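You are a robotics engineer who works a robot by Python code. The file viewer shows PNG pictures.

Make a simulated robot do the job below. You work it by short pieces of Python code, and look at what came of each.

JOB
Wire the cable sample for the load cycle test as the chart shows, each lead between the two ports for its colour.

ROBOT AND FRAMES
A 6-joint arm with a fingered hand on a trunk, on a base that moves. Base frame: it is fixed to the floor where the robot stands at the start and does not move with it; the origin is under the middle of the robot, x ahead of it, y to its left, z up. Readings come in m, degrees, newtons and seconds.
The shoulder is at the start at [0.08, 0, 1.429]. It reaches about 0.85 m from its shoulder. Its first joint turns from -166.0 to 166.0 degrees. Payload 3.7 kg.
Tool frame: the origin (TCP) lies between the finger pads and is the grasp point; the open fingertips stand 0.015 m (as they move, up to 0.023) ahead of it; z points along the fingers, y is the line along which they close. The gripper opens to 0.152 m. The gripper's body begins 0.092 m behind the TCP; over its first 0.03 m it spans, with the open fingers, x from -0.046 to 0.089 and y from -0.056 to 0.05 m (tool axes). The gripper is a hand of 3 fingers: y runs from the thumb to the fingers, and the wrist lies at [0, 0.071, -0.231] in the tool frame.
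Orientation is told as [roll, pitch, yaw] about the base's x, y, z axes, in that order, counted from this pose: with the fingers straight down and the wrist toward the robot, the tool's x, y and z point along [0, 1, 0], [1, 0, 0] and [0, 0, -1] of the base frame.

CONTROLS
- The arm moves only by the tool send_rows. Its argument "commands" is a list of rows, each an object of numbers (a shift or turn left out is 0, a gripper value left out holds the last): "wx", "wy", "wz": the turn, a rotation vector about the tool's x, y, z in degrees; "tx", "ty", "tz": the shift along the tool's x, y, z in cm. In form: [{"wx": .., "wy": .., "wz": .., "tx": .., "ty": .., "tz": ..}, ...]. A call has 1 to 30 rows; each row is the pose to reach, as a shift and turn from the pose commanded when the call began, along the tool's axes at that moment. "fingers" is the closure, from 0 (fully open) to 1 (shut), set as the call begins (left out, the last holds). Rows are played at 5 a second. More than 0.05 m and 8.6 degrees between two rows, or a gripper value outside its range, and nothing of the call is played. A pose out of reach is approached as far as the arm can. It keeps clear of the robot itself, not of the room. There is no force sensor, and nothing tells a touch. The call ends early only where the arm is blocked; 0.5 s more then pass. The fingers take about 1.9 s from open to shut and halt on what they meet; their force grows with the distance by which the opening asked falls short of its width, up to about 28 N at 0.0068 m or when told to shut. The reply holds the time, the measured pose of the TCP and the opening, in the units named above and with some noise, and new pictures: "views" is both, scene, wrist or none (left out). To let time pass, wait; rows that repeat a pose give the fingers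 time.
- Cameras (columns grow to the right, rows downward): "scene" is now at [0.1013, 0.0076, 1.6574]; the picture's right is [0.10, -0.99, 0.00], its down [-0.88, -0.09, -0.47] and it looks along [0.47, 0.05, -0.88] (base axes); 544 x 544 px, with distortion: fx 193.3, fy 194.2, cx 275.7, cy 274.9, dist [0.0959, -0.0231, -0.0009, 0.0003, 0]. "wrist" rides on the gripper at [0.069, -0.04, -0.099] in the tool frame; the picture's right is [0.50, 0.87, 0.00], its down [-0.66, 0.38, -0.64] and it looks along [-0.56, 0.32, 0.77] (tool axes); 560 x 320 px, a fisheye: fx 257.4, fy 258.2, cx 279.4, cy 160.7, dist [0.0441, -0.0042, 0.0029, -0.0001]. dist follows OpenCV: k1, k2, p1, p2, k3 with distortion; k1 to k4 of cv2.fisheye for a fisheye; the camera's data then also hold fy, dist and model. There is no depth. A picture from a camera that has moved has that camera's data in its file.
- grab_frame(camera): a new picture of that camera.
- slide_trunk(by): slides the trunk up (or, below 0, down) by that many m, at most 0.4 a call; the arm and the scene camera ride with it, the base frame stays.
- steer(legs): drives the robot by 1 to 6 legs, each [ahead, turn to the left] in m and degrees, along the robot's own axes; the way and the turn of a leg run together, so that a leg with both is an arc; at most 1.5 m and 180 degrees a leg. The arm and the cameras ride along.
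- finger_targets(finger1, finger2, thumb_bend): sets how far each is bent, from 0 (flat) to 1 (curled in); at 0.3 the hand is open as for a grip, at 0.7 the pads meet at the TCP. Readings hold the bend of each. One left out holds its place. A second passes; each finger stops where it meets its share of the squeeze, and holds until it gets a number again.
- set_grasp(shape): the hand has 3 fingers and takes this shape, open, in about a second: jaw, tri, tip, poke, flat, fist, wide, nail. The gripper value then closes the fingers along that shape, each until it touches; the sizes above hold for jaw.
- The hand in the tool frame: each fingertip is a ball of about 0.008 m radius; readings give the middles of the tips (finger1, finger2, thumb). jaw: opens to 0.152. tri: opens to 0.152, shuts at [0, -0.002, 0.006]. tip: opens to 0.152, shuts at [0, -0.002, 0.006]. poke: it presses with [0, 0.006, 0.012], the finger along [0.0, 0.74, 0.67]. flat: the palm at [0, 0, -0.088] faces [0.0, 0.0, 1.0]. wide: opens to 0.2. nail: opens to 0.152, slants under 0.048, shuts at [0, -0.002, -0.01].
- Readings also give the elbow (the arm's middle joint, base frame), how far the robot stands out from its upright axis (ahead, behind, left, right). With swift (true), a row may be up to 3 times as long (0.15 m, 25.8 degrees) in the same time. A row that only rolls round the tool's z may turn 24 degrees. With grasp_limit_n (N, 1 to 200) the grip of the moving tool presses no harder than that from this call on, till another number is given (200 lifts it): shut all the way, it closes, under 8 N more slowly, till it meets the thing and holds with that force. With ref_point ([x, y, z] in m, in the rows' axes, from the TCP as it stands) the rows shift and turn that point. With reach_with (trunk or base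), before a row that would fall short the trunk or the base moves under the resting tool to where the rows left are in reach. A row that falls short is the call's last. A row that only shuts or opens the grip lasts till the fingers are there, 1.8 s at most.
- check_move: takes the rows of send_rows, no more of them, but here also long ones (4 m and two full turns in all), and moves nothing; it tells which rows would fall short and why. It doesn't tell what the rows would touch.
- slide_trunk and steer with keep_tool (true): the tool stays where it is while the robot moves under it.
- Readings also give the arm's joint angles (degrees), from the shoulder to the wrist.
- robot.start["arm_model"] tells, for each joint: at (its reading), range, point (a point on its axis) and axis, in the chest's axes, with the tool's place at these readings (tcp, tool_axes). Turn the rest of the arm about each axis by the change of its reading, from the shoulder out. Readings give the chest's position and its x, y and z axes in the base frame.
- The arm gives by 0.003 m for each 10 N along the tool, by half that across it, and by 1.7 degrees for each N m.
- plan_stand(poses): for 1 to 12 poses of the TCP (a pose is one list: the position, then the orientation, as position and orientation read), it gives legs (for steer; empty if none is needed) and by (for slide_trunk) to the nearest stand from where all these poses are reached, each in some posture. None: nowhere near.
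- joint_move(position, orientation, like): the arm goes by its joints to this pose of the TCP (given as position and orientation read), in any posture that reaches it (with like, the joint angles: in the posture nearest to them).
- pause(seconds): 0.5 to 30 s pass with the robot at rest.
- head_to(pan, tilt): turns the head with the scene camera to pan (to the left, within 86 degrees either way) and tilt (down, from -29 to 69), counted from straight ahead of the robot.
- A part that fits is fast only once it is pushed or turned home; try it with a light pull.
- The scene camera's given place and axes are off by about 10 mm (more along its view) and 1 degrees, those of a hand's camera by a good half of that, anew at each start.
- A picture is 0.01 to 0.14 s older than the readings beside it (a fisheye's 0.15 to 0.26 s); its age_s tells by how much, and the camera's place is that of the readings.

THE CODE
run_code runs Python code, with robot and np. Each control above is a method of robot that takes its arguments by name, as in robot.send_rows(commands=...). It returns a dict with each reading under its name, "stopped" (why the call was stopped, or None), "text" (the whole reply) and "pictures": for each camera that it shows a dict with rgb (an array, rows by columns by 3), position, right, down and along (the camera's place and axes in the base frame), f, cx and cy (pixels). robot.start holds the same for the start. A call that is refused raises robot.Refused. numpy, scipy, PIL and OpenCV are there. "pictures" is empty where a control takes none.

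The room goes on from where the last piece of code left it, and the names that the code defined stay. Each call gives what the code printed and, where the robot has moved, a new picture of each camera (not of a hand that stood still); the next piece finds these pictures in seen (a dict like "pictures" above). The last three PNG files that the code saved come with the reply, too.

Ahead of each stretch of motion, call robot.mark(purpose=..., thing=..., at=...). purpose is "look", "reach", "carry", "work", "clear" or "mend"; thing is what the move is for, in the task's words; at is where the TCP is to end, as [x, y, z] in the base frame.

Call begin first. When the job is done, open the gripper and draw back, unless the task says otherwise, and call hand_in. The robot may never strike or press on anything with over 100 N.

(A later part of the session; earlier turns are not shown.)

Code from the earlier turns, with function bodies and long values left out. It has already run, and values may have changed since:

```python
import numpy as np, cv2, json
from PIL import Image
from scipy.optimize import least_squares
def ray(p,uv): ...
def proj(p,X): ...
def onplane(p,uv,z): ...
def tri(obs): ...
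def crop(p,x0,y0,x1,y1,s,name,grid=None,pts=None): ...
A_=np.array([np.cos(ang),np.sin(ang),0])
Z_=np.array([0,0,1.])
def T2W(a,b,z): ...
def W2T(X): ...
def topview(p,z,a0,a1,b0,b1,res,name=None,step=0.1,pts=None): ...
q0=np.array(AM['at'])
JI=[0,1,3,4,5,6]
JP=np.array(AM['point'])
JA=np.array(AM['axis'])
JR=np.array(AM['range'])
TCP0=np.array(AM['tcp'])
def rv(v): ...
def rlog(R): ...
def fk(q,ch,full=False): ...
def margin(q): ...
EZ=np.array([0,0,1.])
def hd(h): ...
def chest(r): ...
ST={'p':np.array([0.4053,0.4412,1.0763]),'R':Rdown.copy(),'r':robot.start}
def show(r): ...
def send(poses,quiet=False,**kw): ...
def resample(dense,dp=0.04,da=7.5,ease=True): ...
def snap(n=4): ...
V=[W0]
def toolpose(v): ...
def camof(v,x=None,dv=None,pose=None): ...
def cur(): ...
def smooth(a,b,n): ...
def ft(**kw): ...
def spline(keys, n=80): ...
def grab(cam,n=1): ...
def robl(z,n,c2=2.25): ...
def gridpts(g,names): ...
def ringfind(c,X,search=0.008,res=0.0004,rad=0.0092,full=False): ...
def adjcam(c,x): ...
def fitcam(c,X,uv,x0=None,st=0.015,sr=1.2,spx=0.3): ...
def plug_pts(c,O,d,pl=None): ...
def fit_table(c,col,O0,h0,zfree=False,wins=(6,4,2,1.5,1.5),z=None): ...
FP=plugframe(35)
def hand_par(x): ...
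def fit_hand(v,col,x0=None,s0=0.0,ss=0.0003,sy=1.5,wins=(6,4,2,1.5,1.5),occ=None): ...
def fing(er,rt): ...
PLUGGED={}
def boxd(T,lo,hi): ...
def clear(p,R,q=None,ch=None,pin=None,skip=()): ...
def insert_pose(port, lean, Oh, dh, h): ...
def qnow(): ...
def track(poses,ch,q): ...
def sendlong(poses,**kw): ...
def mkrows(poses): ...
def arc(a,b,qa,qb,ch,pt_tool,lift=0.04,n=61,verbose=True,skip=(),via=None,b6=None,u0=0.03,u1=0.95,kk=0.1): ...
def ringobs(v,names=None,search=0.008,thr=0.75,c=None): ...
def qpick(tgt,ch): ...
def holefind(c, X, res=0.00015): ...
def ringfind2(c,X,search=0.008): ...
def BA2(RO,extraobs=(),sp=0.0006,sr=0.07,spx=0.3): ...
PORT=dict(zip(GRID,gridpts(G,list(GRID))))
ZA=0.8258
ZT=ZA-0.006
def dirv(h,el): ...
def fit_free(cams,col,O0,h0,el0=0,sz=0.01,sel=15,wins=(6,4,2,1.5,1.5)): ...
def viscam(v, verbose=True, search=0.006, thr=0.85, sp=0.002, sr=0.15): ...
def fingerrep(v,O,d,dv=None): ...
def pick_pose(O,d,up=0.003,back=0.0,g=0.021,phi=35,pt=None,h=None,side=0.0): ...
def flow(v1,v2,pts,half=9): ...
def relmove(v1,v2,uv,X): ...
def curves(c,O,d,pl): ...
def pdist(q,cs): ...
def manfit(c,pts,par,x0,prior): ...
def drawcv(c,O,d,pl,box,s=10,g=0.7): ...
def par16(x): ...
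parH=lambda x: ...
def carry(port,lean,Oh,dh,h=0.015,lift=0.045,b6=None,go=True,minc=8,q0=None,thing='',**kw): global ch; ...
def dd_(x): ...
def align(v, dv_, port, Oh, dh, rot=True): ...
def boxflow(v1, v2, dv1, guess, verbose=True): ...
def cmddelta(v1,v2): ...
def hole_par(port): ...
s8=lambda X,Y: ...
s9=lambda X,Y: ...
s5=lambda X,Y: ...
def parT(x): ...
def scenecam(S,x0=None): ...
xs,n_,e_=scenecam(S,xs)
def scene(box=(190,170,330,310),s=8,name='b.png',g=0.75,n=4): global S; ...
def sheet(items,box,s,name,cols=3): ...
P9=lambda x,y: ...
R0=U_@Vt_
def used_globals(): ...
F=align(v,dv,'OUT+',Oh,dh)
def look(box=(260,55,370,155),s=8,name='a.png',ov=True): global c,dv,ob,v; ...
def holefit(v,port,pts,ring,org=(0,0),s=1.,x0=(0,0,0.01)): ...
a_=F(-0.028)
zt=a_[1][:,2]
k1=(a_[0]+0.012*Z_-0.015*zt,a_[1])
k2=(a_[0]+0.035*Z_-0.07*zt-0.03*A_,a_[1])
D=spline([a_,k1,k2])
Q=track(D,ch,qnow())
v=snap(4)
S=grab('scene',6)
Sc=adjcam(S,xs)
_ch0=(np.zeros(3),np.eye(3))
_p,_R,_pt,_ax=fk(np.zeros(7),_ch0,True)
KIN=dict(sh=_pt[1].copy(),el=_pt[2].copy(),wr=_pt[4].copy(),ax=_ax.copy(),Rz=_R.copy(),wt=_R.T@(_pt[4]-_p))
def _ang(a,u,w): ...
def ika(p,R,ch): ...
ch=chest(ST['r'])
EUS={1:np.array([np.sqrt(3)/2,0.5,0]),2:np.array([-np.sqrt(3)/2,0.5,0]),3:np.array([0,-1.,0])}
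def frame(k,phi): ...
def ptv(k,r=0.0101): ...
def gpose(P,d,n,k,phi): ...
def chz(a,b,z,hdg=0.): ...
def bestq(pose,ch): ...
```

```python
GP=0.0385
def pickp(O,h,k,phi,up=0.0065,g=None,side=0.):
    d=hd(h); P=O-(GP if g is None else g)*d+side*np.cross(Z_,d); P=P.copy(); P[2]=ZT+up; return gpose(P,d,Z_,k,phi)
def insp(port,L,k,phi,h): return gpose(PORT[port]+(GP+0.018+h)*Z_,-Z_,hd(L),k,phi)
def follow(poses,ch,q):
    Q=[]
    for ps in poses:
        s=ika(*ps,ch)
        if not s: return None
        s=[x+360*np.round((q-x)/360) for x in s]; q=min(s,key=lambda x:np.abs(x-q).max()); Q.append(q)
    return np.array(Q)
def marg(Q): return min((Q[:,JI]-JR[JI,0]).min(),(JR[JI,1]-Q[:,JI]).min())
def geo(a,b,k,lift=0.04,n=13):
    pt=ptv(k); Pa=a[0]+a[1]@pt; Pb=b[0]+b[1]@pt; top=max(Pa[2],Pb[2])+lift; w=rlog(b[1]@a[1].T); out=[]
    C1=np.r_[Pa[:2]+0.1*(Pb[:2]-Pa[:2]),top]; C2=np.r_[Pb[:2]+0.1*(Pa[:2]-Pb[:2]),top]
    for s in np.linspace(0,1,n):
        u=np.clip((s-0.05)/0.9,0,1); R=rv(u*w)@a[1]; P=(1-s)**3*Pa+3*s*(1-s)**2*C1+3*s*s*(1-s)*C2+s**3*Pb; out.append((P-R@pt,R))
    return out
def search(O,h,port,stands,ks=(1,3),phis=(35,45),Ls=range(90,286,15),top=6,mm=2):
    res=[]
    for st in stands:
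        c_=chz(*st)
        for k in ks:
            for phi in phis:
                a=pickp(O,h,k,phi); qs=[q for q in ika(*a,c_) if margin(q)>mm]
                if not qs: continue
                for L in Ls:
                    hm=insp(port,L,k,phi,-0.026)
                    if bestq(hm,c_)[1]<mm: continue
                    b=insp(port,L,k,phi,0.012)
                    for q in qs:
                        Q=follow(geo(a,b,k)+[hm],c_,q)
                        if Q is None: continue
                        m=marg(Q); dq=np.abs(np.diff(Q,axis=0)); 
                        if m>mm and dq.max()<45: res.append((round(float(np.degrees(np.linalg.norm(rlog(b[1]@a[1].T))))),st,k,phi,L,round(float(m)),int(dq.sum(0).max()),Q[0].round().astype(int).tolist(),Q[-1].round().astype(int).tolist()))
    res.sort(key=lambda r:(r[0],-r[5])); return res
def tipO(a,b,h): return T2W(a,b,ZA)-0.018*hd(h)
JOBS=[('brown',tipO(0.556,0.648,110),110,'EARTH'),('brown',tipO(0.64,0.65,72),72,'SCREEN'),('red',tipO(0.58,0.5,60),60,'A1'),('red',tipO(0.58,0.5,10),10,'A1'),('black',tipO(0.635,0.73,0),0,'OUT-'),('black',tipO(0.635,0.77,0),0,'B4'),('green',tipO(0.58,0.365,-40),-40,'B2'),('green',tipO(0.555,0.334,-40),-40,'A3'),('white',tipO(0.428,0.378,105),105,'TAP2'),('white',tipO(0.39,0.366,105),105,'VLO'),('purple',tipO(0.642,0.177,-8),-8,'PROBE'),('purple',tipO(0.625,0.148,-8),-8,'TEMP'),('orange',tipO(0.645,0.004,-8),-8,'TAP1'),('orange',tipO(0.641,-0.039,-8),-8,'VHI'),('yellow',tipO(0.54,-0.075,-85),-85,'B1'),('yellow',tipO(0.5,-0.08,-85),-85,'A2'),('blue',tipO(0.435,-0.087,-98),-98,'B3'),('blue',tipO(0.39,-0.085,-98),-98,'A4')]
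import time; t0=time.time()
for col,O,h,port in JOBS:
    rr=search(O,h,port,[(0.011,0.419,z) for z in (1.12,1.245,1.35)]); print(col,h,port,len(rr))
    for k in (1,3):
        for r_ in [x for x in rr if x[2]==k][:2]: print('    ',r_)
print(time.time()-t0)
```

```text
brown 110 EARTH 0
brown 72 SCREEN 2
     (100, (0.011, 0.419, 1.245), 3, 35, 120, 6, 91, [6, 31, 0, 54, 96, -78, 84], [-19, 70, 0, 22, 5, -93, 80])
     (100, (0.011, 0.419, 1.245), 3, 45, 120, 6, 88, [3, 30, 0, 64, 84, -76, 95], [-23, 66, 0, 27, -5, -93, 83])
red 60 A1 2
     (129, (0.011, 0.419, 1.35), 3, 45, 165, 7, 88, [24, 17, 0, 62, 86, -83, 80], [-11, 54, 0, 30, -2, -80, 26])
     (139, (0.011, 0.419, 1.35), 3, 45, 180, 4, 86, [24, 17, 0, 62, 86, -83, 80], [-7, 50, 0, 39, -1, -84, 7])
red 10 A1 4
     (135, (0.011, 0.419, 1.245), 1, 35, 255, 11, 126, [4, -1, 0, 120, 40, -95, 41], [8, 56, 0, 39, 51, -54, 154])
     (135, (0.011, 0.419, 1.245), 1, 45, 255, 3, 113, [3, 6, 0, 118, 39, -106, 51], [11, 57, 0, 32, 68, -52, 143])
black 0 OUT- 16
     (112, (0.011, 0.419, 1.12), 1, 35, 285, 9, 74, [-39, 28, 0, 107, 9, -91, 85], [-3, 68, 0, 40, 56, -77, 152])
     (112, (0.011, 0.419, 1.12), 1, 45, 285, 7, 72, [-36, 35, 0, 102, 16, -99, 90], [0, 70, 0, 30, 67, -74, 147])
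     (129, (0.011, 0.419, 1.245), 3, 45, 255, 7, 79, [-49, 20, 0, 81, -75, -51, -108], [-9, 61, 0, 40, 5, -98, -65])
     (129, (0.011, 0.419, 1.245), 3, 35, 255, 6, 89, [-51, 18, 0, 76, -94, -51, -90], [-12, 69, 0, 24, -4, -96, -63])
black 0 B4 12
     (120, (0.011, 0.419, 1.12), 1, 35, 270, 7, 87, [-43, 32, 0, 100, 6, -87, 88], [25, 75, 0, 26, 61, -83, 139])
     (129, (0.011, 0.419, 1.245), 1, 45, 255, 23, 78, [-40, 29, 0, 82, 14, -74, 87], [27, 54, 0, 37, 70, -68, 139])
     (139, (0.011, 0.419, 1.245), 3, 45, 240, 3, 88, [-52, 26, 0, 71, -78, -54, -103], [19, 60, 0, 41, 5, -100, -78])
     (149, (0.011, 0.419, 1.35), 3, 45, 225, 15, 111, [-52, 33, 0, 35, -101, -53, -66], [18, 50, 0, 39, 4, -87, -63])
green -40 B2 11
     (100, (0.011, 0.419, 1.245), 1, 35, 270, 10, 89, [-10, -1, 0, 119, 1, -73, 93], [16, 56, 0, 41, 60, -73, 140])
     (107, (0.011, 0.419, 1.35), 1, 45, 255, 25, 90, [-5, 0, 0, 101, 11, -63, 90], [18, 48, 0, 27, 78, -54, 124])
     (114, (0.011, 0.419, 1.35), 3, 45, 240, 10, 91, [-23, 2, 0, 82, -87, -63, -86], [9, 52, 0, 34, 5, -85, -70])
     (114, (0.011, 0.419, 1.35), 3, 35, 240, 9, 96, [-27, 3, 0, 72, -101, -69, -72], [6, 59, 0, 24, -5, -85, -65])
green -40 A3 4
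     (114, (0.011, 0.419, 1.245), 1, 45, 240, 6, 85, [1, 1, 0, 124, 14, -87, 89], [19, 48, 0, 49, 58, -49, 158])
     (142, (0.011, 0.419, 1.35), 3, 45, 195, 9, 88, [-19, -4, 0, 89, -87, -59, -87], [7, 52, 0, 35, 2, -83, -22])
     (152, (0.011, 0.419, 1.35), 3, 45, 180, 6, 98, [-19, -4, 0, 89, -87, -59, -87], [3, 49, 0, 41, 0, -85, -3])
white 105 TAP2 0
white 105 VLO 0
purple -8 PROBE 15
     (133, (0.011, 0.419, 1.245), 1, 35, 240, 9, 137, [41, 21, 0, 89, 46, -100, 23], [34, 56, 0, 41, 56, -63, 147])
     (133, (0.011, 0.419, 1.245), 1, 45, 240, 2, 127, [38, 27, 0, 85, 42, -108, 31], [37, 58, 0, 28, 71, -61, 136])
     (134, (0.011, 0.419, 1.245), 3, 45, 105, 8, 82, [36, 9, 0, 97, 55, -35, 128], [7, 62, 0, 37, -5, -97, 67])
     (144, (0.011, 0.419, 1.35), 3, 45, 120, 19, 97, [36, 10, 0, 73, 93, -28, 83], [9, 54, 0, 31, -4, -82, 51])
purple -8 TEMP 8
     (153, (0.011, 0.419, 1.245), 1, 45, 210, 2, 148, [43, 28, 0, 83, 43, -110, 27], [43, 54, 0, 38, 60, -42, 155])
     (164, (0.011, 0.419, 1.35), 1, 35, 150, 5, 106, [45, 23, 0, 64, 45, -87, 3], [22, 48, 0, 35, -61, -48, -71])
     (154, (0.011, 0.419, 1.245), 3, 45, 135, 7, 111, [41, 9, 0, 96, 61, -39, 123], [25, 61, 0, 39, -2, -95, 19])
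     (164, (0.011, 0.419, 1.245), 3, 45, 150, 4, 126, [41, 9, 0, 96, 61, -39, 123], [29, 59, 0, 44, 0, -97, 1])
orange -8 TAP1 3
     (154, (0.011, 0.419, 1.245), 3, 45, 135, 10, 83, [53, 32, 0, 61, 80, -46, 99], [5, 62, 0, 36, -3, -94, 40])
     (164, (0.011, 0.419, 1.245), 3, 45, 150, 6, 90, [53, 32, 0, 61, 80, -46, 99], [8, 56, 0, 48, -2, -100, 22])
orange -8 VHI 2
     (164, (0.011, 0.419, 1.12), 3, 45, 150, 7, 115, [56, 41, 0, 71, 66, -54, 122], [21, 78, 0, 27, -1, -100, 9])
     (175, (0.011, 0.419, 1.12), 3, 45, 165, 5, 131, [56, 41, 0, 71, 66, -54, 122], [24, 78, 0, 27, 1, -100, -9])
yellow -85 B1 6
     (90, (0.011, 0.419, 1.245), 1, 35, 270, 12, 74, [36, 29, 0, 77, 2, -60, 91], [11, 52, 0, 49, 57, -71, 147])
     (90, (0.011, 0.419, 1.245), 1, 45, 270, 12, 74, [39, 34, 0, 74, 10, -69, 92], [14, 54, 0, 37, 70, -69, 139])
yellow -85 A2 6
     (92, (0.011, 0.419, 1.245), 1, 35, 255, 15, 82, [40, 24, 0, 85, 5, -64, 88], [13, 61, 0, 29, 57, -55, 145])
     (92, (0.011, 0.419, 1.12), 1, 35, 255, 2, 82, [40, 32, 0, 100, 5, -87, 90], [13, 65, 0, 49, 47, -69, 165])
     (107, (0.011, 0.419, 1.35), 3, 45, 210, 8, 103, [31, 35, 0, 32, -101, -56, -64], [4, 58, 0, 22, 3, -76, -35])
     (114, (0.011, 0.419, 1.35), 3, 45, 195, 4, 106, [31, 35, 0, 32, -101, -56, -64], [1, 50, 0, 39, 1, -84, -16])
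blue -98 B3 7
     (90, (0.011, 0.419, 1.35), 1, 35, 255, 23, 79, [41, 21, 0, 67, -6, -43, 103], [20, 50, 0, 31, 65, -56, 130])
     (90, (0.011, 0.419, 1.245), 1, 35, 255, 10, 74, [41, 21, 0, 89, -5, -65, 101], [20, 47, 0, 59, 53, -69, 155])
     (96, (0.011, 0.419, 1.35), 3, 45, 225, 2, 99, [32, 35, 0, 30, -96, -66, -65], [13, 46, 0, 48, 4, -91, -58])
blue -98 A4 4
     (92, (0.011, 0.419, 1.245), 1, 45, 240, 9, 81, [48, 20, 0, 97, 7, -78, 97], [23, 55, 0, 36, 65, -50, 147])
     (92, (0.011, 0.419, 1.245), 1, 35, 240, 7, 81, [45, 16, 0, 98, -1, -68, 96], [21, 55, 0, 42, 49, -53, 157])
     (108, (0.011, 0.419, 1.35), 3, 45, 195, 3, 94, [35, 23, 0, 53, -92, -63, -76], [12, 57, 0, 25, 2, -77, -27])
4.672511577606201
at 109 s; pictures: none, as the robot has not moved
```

```python
def brief(O,h,port,stands,**kw):
    rr=search(O,h,port,stands,**kw); print(port,'h',h,'n',len(rr))
    for k in (1,3):
        for r_ in [x for x in rr if x[2]==k][:2]: print('    ',r_)
sts=[(0.011,0.419,z) for z in (1.245,1.29,1.33)]
for h in (0,20,40,60): brief(tipO(0.61,0.47,h),h,'A1',sts,Ls=range(90,286,10))
for h in (30,50,70): brief(tipO(0.63,0.65,h),h,'EARTH',sts,Ls=range(90,286,10))
for h in (70,90,110): brief(tipO(0.56,0.65,h),h,'SCREEN',sts,Ls=range(90,286,10))
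```

```text
A1 h 0 n 17
     (126, (0.011, 0.419, 1.245), 1, 35, 260, 14, 114, [2, 1, 0, 117, 35, -88, 49], [9, 65, 0, 21, 60, -53, 139])
     (132, (0.011, 0.419, 1.29), 1, 45, 250, 15, 114, [2, 6, 0, 108, 34, -92, 52], [10, 53, 0, 30, 71, -45, 139])
     (145, (0.011, 0.419, 1.245), 3, 45, 230, 7, 102, [-12, -7, 0, 115, -28, -26, -154], [3, 64, 0, 32, 4, -93, -52])
     (152, (0.011, 0.419, 1.29), 3, 45, 220, 11, 106, [-12, -8, 0, 106, -42, -18, -139], [1, 57, 0, 37, 3, -90, -41])
A1 h 20 n 18
     (139, (0.011, 0.419, 1.245), 1, 35, 260, 5, 136, [15, 9, 0, 108, 48, -106, 26], [9, 65, 0, 21, 60, -53, 139])
     (145, (0.011, 0.419, 1.29), 1, 35, 250, 10, 151, [15, 7, 0, 100, 46, -99, 19], [7, 52, 0, 38, 51, -46, 153])
     (139, (0.011, 0.419, 1.245), 3, 45, 140, 7, 99, [9, -5, 0, 113, 54, -37, 130], [-15, 66, 0, 28, -4, -91, 55])
     (145, (0.011, 0.419, 1.29), 3, 45, 150, 10, 91, [9, -5, 0, 104, 66, -32, 115], [-13, 59, 0, 34, -3, -89, 43])
A1 h 40 n 10
     (126, (0.011, 0.419, 1.245), 3, 45, 140, 4, 85, [22, 6, 0, 100, 76, -65, 111], [-15, 66, 0, 28, -4, -91, 55])
     (132, (0.011, 0.419, 1.29), 3, 45, 150, 7, 84, [22, 6, 0, 91, 81, -63, 100], [-13, 59, 0, 34, -3, -89, 43])
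A1 h 60 n 4
     (120, (0.011, 0.419, 1.29), 3, 45, 150, 4, 88, [26, 23, 0, 67, 85, -86, 90], [-13, 59, 0, 34, -3, -89, 43])
     (126, (0.011, 0.419, 1.33), 3, 45, 160, 7, 88, [26, 25, 0, 54, 86, -85, 79], [-12, 55, 0, 34, -3, -84, 32])
EARTH h 30 n 25
     (132, (0.011, 0.419, 1.245), 1, 35, 280, 14, 126, [-10, 15, 0, 99, 43, -95, 34], [-8, 62, 0, 28, 59, -57, 142])
     (139, (0.011, 0.419, 1.33), 1, 35, 270, 20, 145, [-10, 13, 0, 83, 43, -82, 22], [-10, 55, 0, 24, 63, -42, 136])
     (139, (0.011, 0.419, 1.245), 3, 45, 150, 11, 97, [-17, 4, 0, 103, 30, -25, 151], [-33, 69, 0, 21, -4, -88, 63])
     (145, (0.011, 0.419, 1.29), 3, 45, 160, 14, 96, [-17, 3, 0, 94, 45, -18, 135], [-32, 59, 0, 32, -4, -89, 52])
EARTH h 50 n 26
     (145, (0.011, 0.419, 1.245), 1, 35, 280, 3, 148, [-2, 25, 0, 82, 48, -109, 11], [-8, 62, 0, 28, 59, -57, 142])
     (152, (0.011, 0.419, 1.33), 1, 35, 270, 13, 170, [-2, 25, 0, 64, 45, -96, -3], [-10, 55, 0, 24, 63, -42, 136])
     (126, (0.011, 0.419, 1.245), 3, 45, 150, 9, 85, [-4, 12, 0, 93, 70, -50, 114], [-33, 69, 0, 21, -4, -88, 63])
     (132, (0.011, 0.419, 1.29), 3, 45, 160, 12, 82, [-4, 11, 0, 84, 78, -48, 102], [-32, 59, 0, 32, -4, -89, 52])
EARTH h 70 n 16
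     (114, (0.011, 0.419, 1.245), 3, 45, 150, 7, 87, [3, 26, 0, 71, 83, -74, 99], [-33, 69, 0, 21, -4, -88, 63])
     (120, (0.011, 0.419, 1.29), 3, 45, 160, 9, 89, [3, 27, 0, 59, 86, -73, 88], [-32, 59, 0, 32, -4, -89, 52])
SCREEN h 70 n 7
     (104, (0.011, 0.419, 1.33), 3, 45, 130, 9, 91, [4, 14, 0, 71, 86, -73, 86], [-23, 61, 0, 19, -5, -79, 74])
     (104, (0.011, 0.419, 1.29), 3, 45, 130, 4, 88, [4, 13, 0, 81, 84, -74, 96], [-23, 57, 0, 38, -5, -93, 72])
SCREEN h 90 n 2
     (97, (0.011, 0.419, 1.33), 3, 45, 130, 6, 91, [5, 41, 0, 24, 83, -92, 64], [-23, 61, 0, 19, -5, -79, 74])
     (100, (0.011, 0.419, 1.33), 3, 45, 140, 4, 87, [5, 41, 0, 24, 83, -92, 64], [-22, 50, 0, 43, -4, -91, 62])
SCREEN h 110 n 0
at 109 s; pictures: none, as the robot has not moved
```

```python
ch=chest(ST['r'])
tgt=gpose(T2W(0.575,0.455,ZT+0.065),hd(8),Z_,1,45); print([q.round() for q in ika(*tgt,ch)])
for P_ in (T2W(0.60,0.455,ZT+0.008),T2W(0.50,0.475,ZT+0.008)): print([q.round() for q in ika(*gpose(P_,hd(8),Z_,1,45),ch)])
qb,_=bestq(tgt,ch); qa=qnow()
for b6 in (0,-10,15):
    D=arc(cur(),tgt,qa,qb,ch,ptv(1),lift=0.02,b6=b6,kk=0.3); rs=resample(D,da=8.3); print(len(rs),robot.check_move(commands=mkrows(rs[:30]))['text'].split('\n')[0])
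D2=geo(cur(),tgt,1,0.02,41); Q=follow(D2,ch,qa); print(np.degrees(np.linalg.norm(rlog(tgt[1]@ST['R'].T))),marg(Q),Q[::5].round())
```

```text
[array([   7.,   18.,    0.,  114.,   43., -114.,   56.]), array([   7.,   18.,    0.,  114., -137.,  114., -124.])]
[array([   6.,   18.,    0.,  102.,   39., -103.,   47.]), array([   6.,   18.,    0.,  102., -141.,  103., -133.])]
[array([   5.,    2.,    0.,  123.,   40., -107.,   52.]), array([   5.,    2.,    0.,  123., -140.,  107., -128.])]
q end [   7.   18.    0.  114.   43. -114.   56.] margin -5 min|q6| 83.0 max dq 4.2 {'table': (59, 6, 60), 'box': (62, 0, 60), 'chart': (143, 12, 0), 'plugs': (107, 0, 0)}
25 would fall short: row 15, 16, 17, 18, 19, 20, 21, 22, 23, 24 (row 15: joint 5 at its end (1 is at the shoulder); short by 0.003 m and 3.0 degrees; another posture of the arm reaches the last pose; with reach_with the robot looks for a place from which the rows are in reach)
q end [   7.   18.    0.  114.   43. -114.   56.] margin -15 min|q6| 83.0 max dq 4.4 {'table': (59, 6, 60), 'box': (62, 0, 60), 'chart': (143, 12, 0), 'plugs': (107, 0, 0)}
24 would fall short: row 10, 11, 12, 13, 14, 15, 16, 17, 18, 19, 20, 21, 22, 23, 24 (row 10: joint 5 at its end (1 is at the shoulder); short by 0.008 m and 8.0 degrees; another posture of the arm reaches the last pose; with reach_with the robot looks for a place from which the rows are in reach)
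q end [   7.   18.    0.  114.   43. -114.   56.] margin -1 min|q6| 83.0 max dq 3.9 {'table': (59, 6, 60), 'box': (62, 0, 60), 'chart': (143, 12, 0), 'plugs': (107, 0, 0)}
26 every row is in reach
179.27567922939562 -132.18155621274406 [[ -36.   38.    0.   89.  -65.  -83.  -95.]
 [ -34.   33.    0.   98.  -62.  -73. -110.]
 [ -29.   26.    0.  109.  -46.  -58. -139.]
 [ -21.   20.    0.  119.  -17.  -52. -176.]
 [ -11.   17.    0.  124.   16.  -58. -214.]
 [  -2.   18.    0.  125.   38.  -75. -243.]
 [   4.   19.    0.  123.   49.  -93. -265.]
 [   7.   21.    0.  119.   49. -109. -287.]
 [   7.   18.    0.  114.   43. -114. -304.]]
at 109 s; pictures: scene, wrist
```

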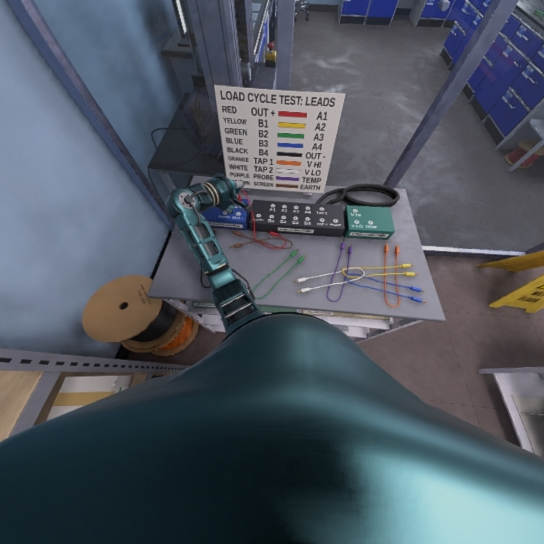

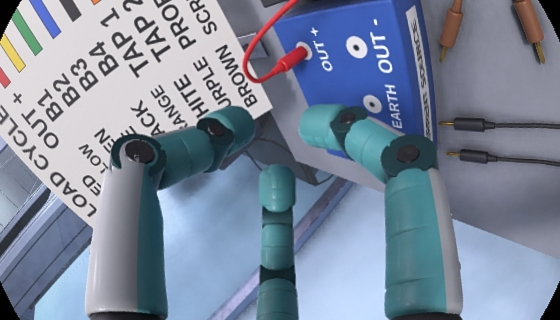

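```python
tgt=gpose(T2W(0.570,0.460,ZT+0.06),hd(6),Z_,1,40); qb,m_=bestq(tgt,ch); print(qb.round(),m_)
D=arc(cur(),tgt,qa,qb,ch,ptv(1),lift=0.015,b6=15,kk=0.3); rs=resample(D,da=8.3); ck=robot.check_move(commands=mkrows(rs[:30]))['text'].split('\n')[0]; print(len(rs),ck)
if 'every row' in ck:
    robot.mark(purpose='reach',thing='red lead loop',at=tgt[0].tolist())
    send(rs+[tgt],fingers=0.88)
    v=snap(6); V.append(v); c,dv,ob=viscam(v); topview(c,ZT+0.003,0.50,0.68,0.34,0.68,0.00025,'b.png',0.02); crop(v,0,0,560,320,2.6,'c.png');
```

```text
[   6.   13.    0.  118.   41. -107.   53.] 7.806253643735701
q end [   6.   13.    0.  118.   41. -107.   53.] margin 6 min|q6| 83.0 max dq 3.9 {'table': (54, 6, 60), 'box': (66, 0, 60), 'chart': (143, 12, 0), 'plugs': (107, 0, 0)}
26 every row is in reach
t 114.6 stopped None tcp [0.5658 0.4593 0.8901] err mm [-0.4 -0.3 -1. ] rot [ 0.2 -0.1 -0.1] q [6.5, 12.8, 0.0, 118.2, 41.2, -107.1, 53.1] w 0.018 bend [0.65, 0.66, 0.65] chz 1.2443
no ports seen
at 115 s; pictures: scene, wrist, b.png, c.png
```

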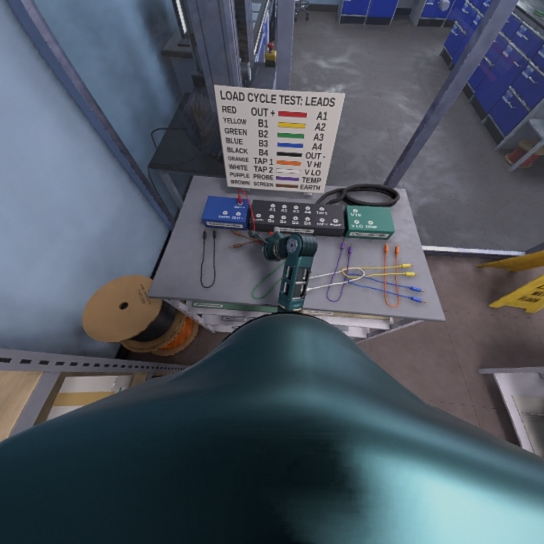

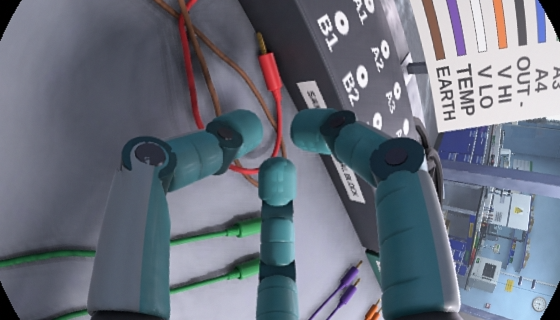

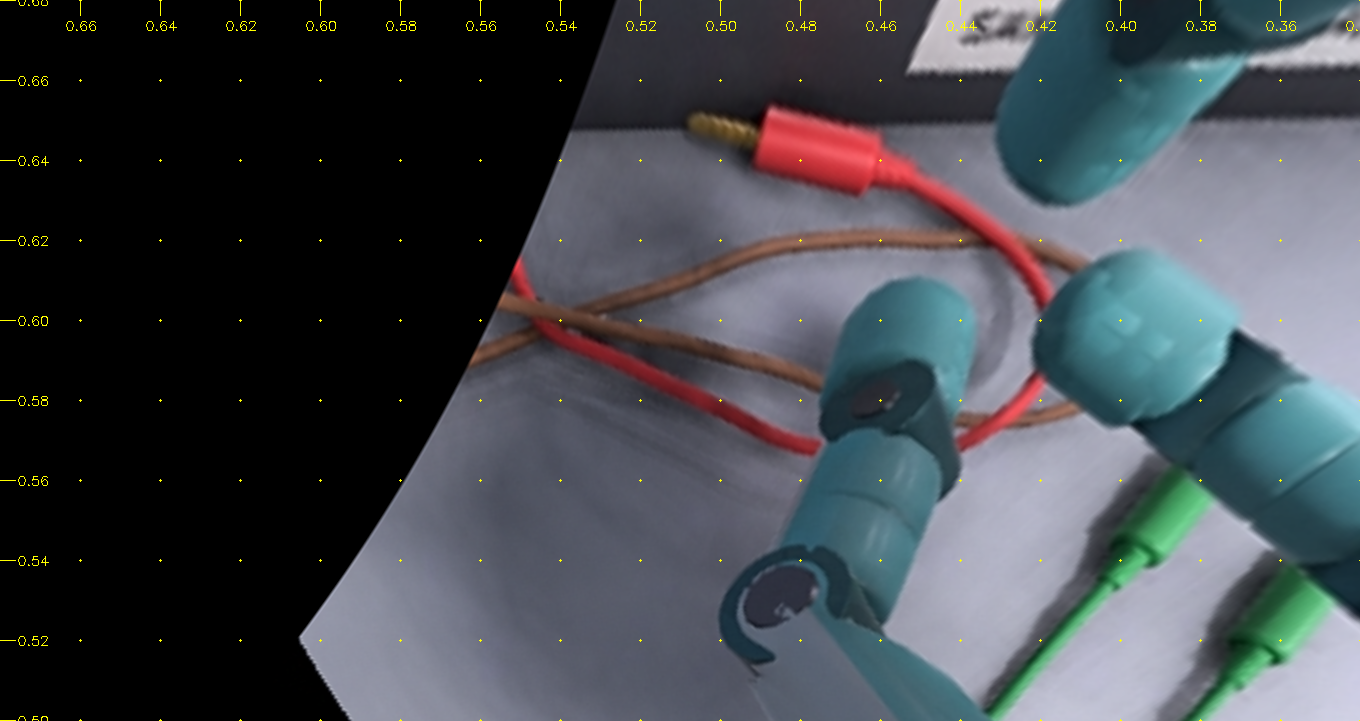

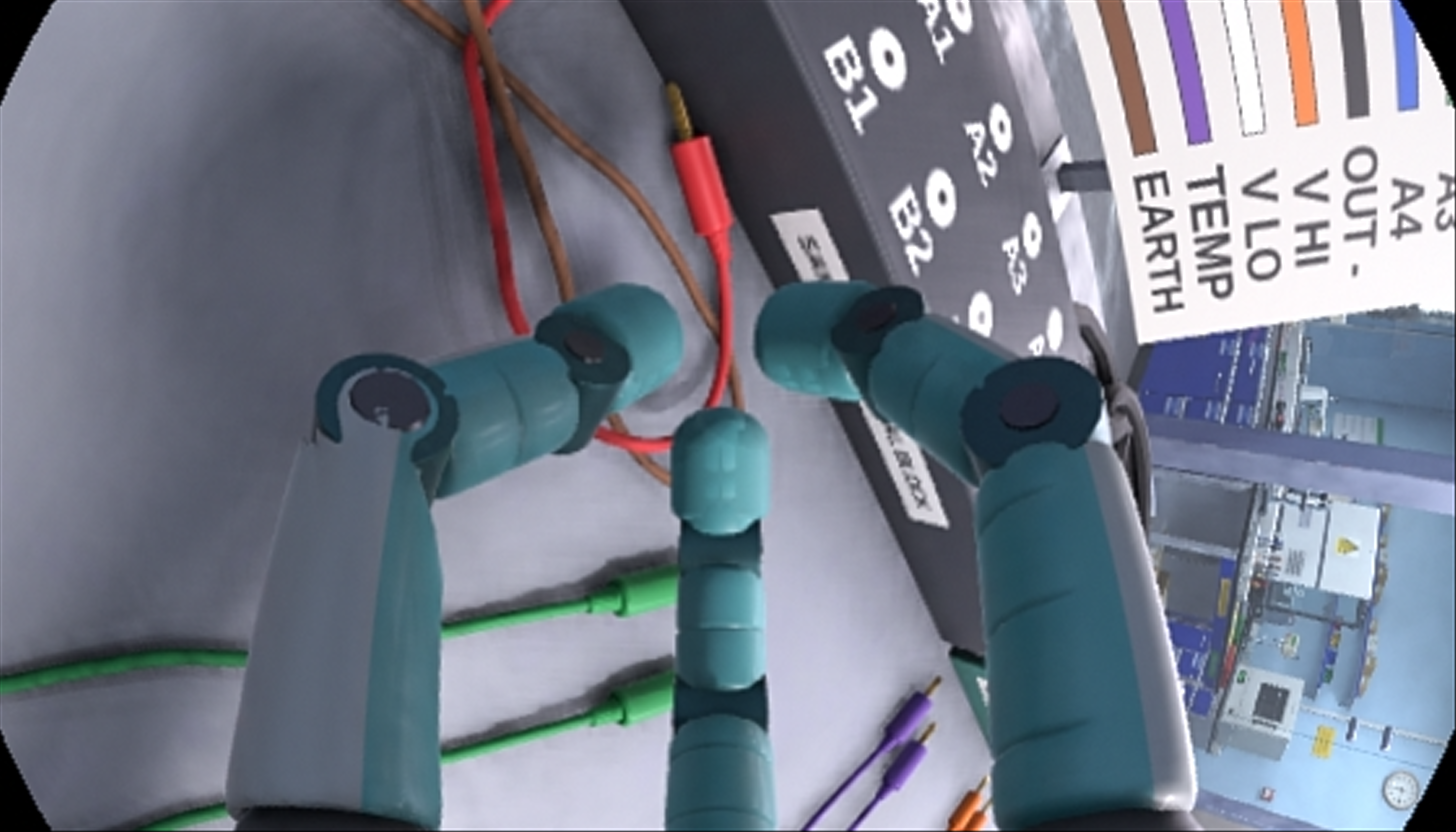

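```python
tgt=gpose(T2W(0.594,0.424,ZT+0.030),hd(4),Z_,1,40); print(clear(*tgt,bestq(tgt,ch)[0],ch),bestq(tgt,ch))
robot.mark(purpose='reach',thing='red lead loop',at=tgt[0].tolist())
send(smooth(cur(),tgt,4)+[tgt]); v=snap(6); V.append(v); c,dv,ob=viscam(v); print(ST['r']['fingertips'])
c1=camof(V[-2]); o1=topview(c1,ZT+0.008,0.54,0.67,0.36,0.52,0.0002,None,0.01*2); o2=topview(c,ZT+0.008,0.54,0.67,0.36,0.52,0.0002,None,0.02); Image.fromarray(np.hstack([o1,o2])).save('b.png'); crop(v,140,20,420,240,4,'c.png',20);
```

```text
{'table': (24, 6), 'box': (38, 0), 'chart': (213, 0), 'plugs': (237, 19)} (array([  10.5573,   14.4167,    0.    ,  108.722 ,   40.5022, -102.3365,   46.4285]), np.float64(12.663534567371173))
t 115.8 stopped None tcp [0.5896 0.4248 0.8596] err mm [-0.6  1.1 -1.5] rot [0.2 0.  0.2] q [11.0, 14.3, 0.0, 108.6, 40.9, -102.4, 46.0] w 0.018 bend [0.65, 0.66, 0.65] chz 1.2443
ports ['B2', 'B3', 'A3', 'A4', 'TAP1'] dv [-1.7  1.1  1.6] [-0.03 -0.03 -0.01] res 0.237 actual-cmd [-0.7  0.5  1.4]
[[0.0147, 0.0079, 0.0066], [-0.0141, 0.0087, 0.0064], [0.0003, -0.0173, 0.0061]]
at 116 s; pictures: scene, wrist, b.png, c.png
```

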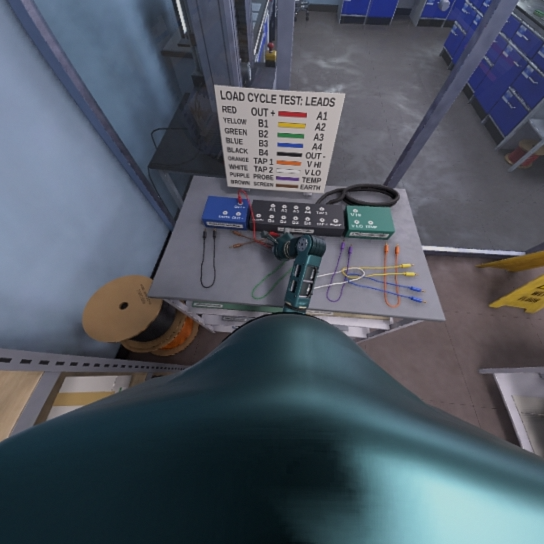

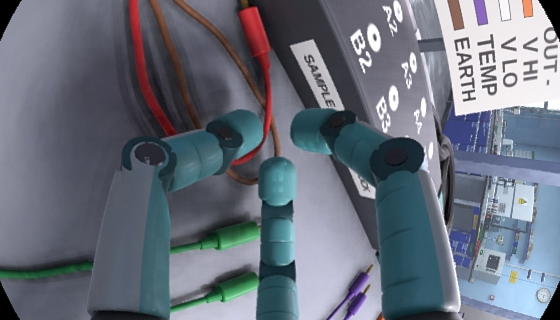

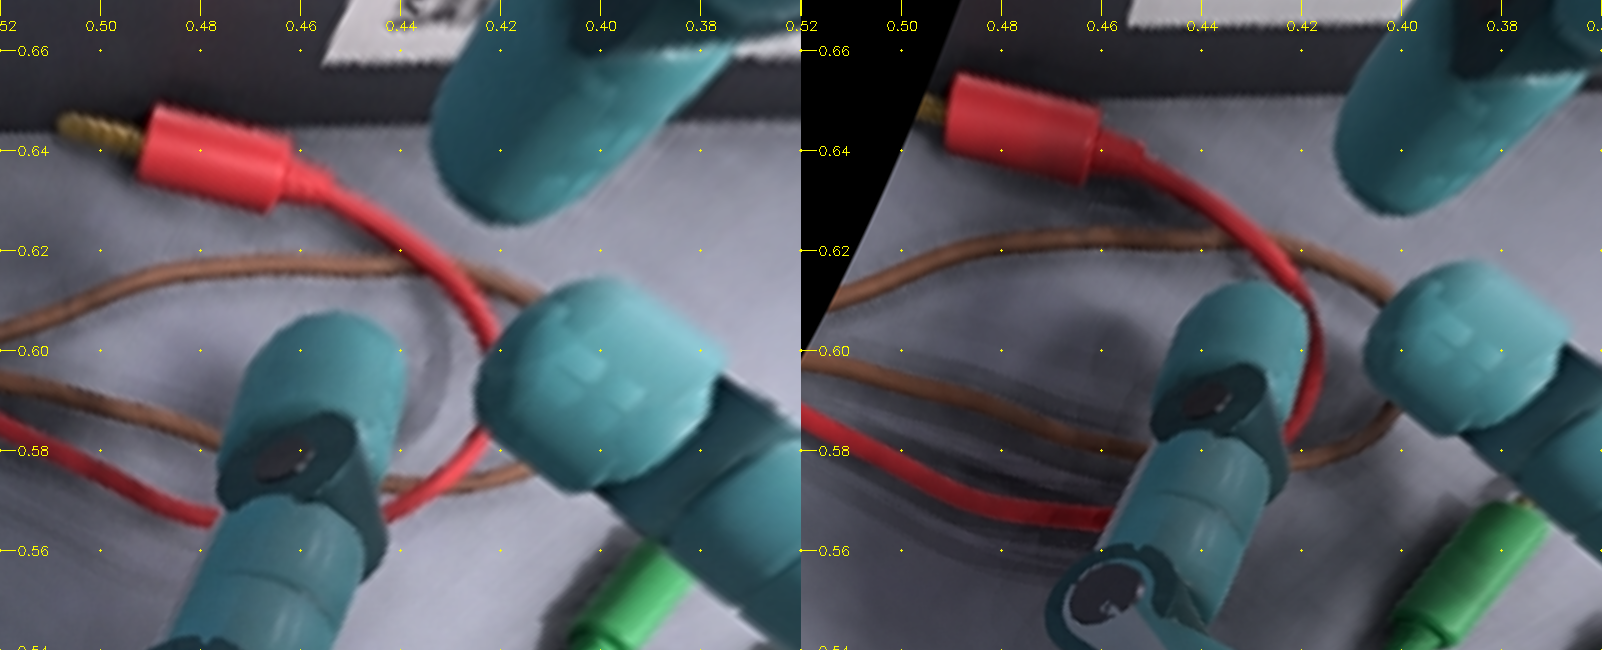

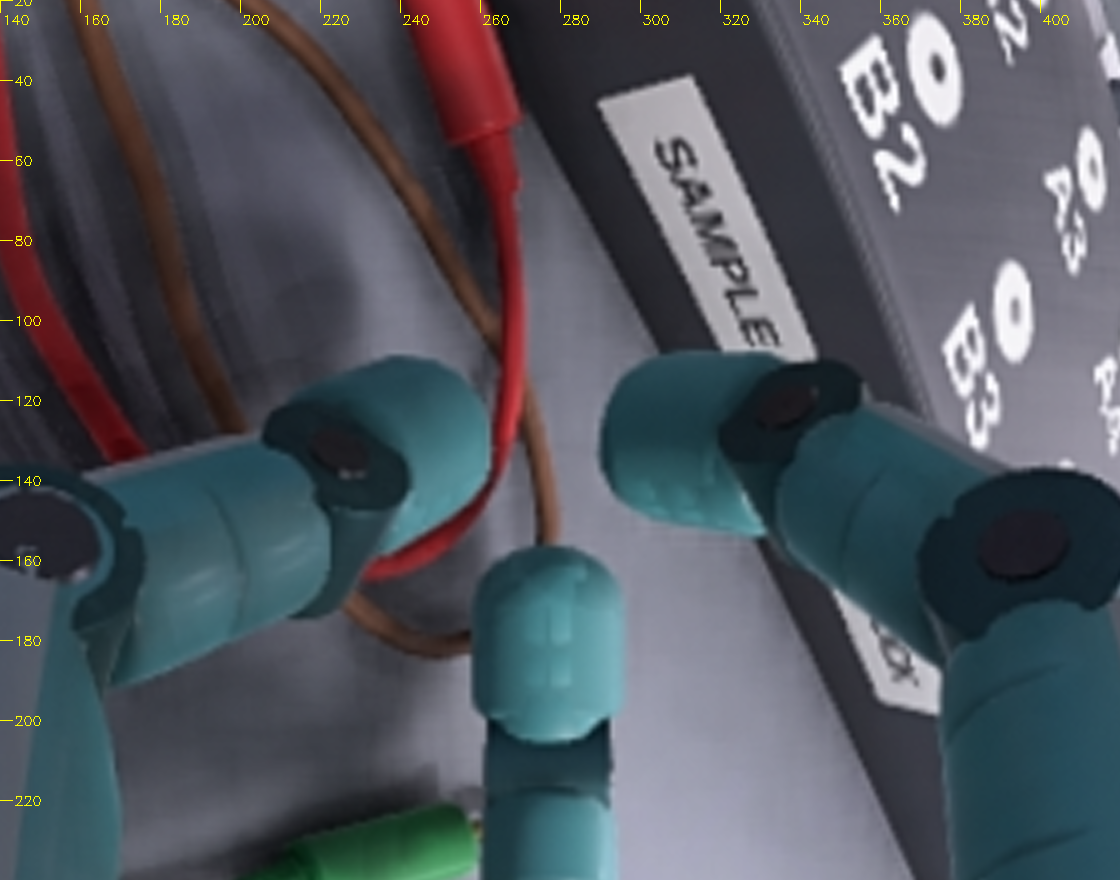

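```python
c1=camof(V[-2]); c2=camof(V[-1]); print(W2T(c1['position']),W2T(c2['position']),W2T(c['position']),V[-2]['nf'],V[-1]['nf'],V[-2]['age_s'] if 'age_s' in V[-2] else '')
Image.fromarray(np.hstack([crop(V[-2],200,10,370,290,4,None,20),crop(V[-1],200,0,370,280,4,None,20)])).save('a.png')
```

```text
[0.5124 0.5229 0.9824] [0.5395 0.4882 0.9532] [0.5377 0.4894 0.9547] (11, 2) (6, 6) 0.239
at 116 s; pictures: a.png
```

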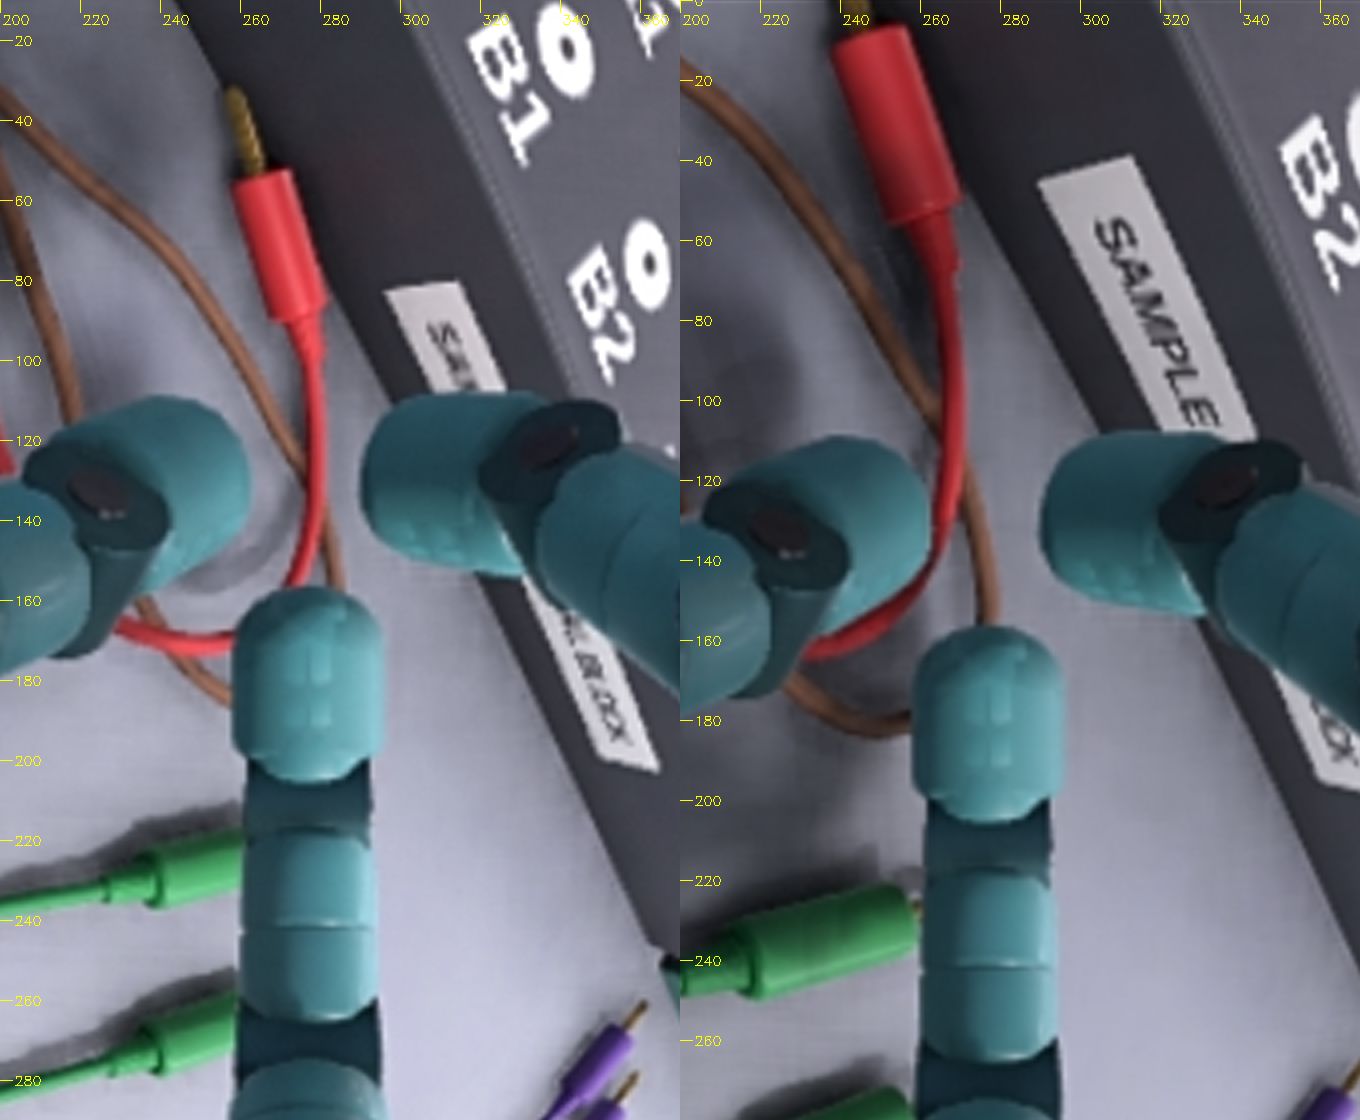

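```python
for nm,u1,u2 in [('lab1',(296.2,82.7),(289.5,45.5)),('lab2',(314.5,80.2),(313,39)),('B2',(362.3,76),(374,37.3)),('redback',(274.5,87.5),(261,53)),('green',(238,229.5),(219,241.5))]:
    X,e=tri([(c1,u1),(c2,u2)]); print(nm,W2T(X),e)
print(W2T(PORT['B2']),proj(c1,PORT['B2']),proj(c2,PORT['B2']))
for w in (V[-2],V[-1]): print(W2T(toolpose(w)[0]-w['cmd'][0])*1000,np.degrees(W2T(rlog(toolpose(w)[1]@w['cmd'][1].T))))
for k in ('B1','B2','B3','A2','A3'): 
    Y,s_=ringfind2(c1,PORT[k],0.008); print(k,W2T(Y-PORT[k])*1000,s_)
```

```text
lab1 [0.6542 0.4572 0.8352] [array([ 3.2, -0.6]), array([-4.1,  0.9])]
lab2 [0.6504 0.4587 0.8581] [array([ 3.4, -0. ]), array([-4.6,  0.2])]
B2 [0.6792 0.4439 0.8797] [array([2.3, 1. ]), array([-3.1, -1.2])]
redback [0.6477 0.4591 0.815 ] [array([ 2.6, -1.1]), array([-3.3,  1.5])]
green [0.5491 0.366  0.7882] [array([1.2, 1.7]), array([-1.6, -2.1])]
[0.697  0.4377 0.873 ] [[368.1326  74.351 ]] [[374.6344  36.2468]]
[ 0.1672 -0.3125 -0.7959] [ 0.169  -0.0876  0.0063]
[ 1.0124 -0.5993 -0.2324] [0.2511 0.0524 0.2128]
B1 [-8.4  1.2  0. ] 0
B2 [-8.4  3.6  0. ] 0
B3 [-8.4  7.2  0. ] 0
A2 [-8.4  3.3  0. ] 0
A3 [-8.4  5.4  0. ] 0
at 116 s; pictures: none, as the robot has not moved
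```

```python
def snap(n=4):
    p=grab('wrist',n)
    if p['nf'][1]<n and SNAP['pause']:
        r=robot.pause(seconds=0.5); ST['r']=r; p=grab('wrist',n)
    if p['nf'][1]<n: print('picture still moving',p['nf'])
    p['r']={k:v for k,v in ST['r'].items() if k not in('pictures','text')}; p['cmd']=(ST['p'].copy(),ST['R'].copy()); return p
SNAP={'pause':True}
def onwall(c,uv,a):
    d=ray(c,uv)[0]; return c['position']+d*(a-c['position']@A_)/(d@A_)
Xs=np.array([PORT['B1'],PORT['B2'],onwall(c,(289.5,45.5),0.657),onwall(c,(313,39),0.657),onplane(c,(219,241.5),ZA)[0],onplane(c,(261,53),ZA)[0]]); Us=np.array([(341.5,24),(362.3,76),(296.2,82.7),(314.5,80.2),(238,229.5),(274.5,87.5)])
s_=least_squares(lambda z:np.r_[((proj(camof(V[-2],dv=z),Xs)-Us)/0.5).ravel(),z[:3]/0.005,z[3:]/0.03],np.zeros(6),x_scale=0.001); print(W2T(s_.x[:3])*1000,np.degrees(s_.x[3:]),s_.fun.round(1))
c1=camof(V[-2],dv=s_.x)
ims=[]
for z in (0.006,0.014,0.022):
    o1=topview(c1,ZT+z,0.55,0.66,0.39,0.48,0.0002,None,0.02); o2=topview(c,ZT+z,0.55,0.66,0.39,0.48,0.0002,None,0.02); ims.append((o1//2+o2//2))
Image.fromarray(np.hstack(ims)).save('b.png')
```

```text
[ 0.2505 -1.0615  6.959 ] [ 0.2468 -0.0636  1.1011] [ 0.4 -2.1 -1.3  1.7  0.5 -0.2 -0.2 -0.   0.2 -0.1  0.5  0.7 -0.1 -0.2  1.4  0.1 -0.   0.6]
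at 116 s; pictures: b.png
```

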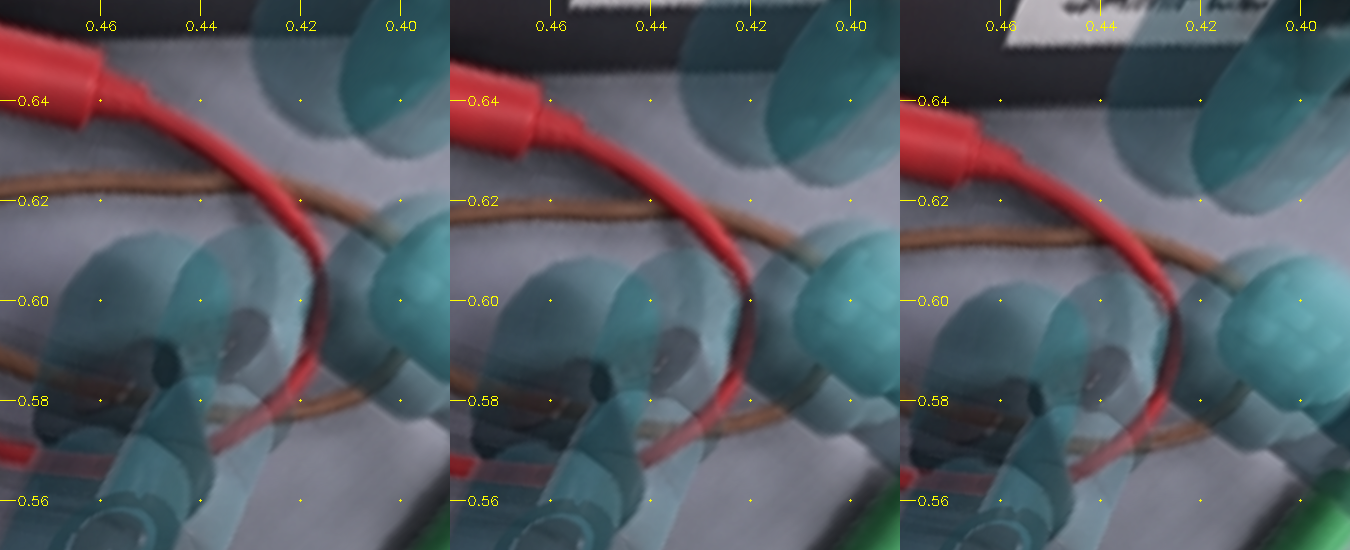

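```python
off=W2T(toolpose(v)[0]+dv[:3]-v['cmd'][0]); print(off)
tgt=gpose(T2W(0.599,0.4195,ZT+0.010),hd(4),Z_,1,40)
robot.mark(purpose='reach',thing='red lead loop',at=tgt[0].tolist())
send(smooth(cur(),tgt,3)+[tgt]); va=snap(4); V.append(va)
ft(finger2=0.71,thumb_bend=0.71); v=snap(4); V.append(v); print(v['nf']); sheet([va,v],(190,50,350,220),5,'a.png',2)
```

```text
[-0.0007  0.0005  0.0014]
t 116.7 stopped None tcp [0.5942 0.4182 0.8407] err mm [-1.  -1.  -0.4] rot [ 0.1 -0.   0.2] q [11.6, 13.9, 0.0, 104.7, 40.6, -99.5, 42.6] w 0.018 bend [0.65, 0.66, 0.65] chz 1.2443
t 117.6 stopped None tcp [0.595  0.4188 0.8403] err mm [-0.1 -0.5 -0.8] rot [0.2 0.  0.2] q [11.6, 13.8, 0.0, 104.6, 40.6, -99.4, 42.6] w 0.0081 bend [0.65, 0.69, 0.7] chz 1.2443
tips r,z [(0.0167, 0.0066), (0.0096, 0.0069), (0.0088, 0.0062)]
(6, 4)
at 118 s; pictures: scene, wrist, a.png
```

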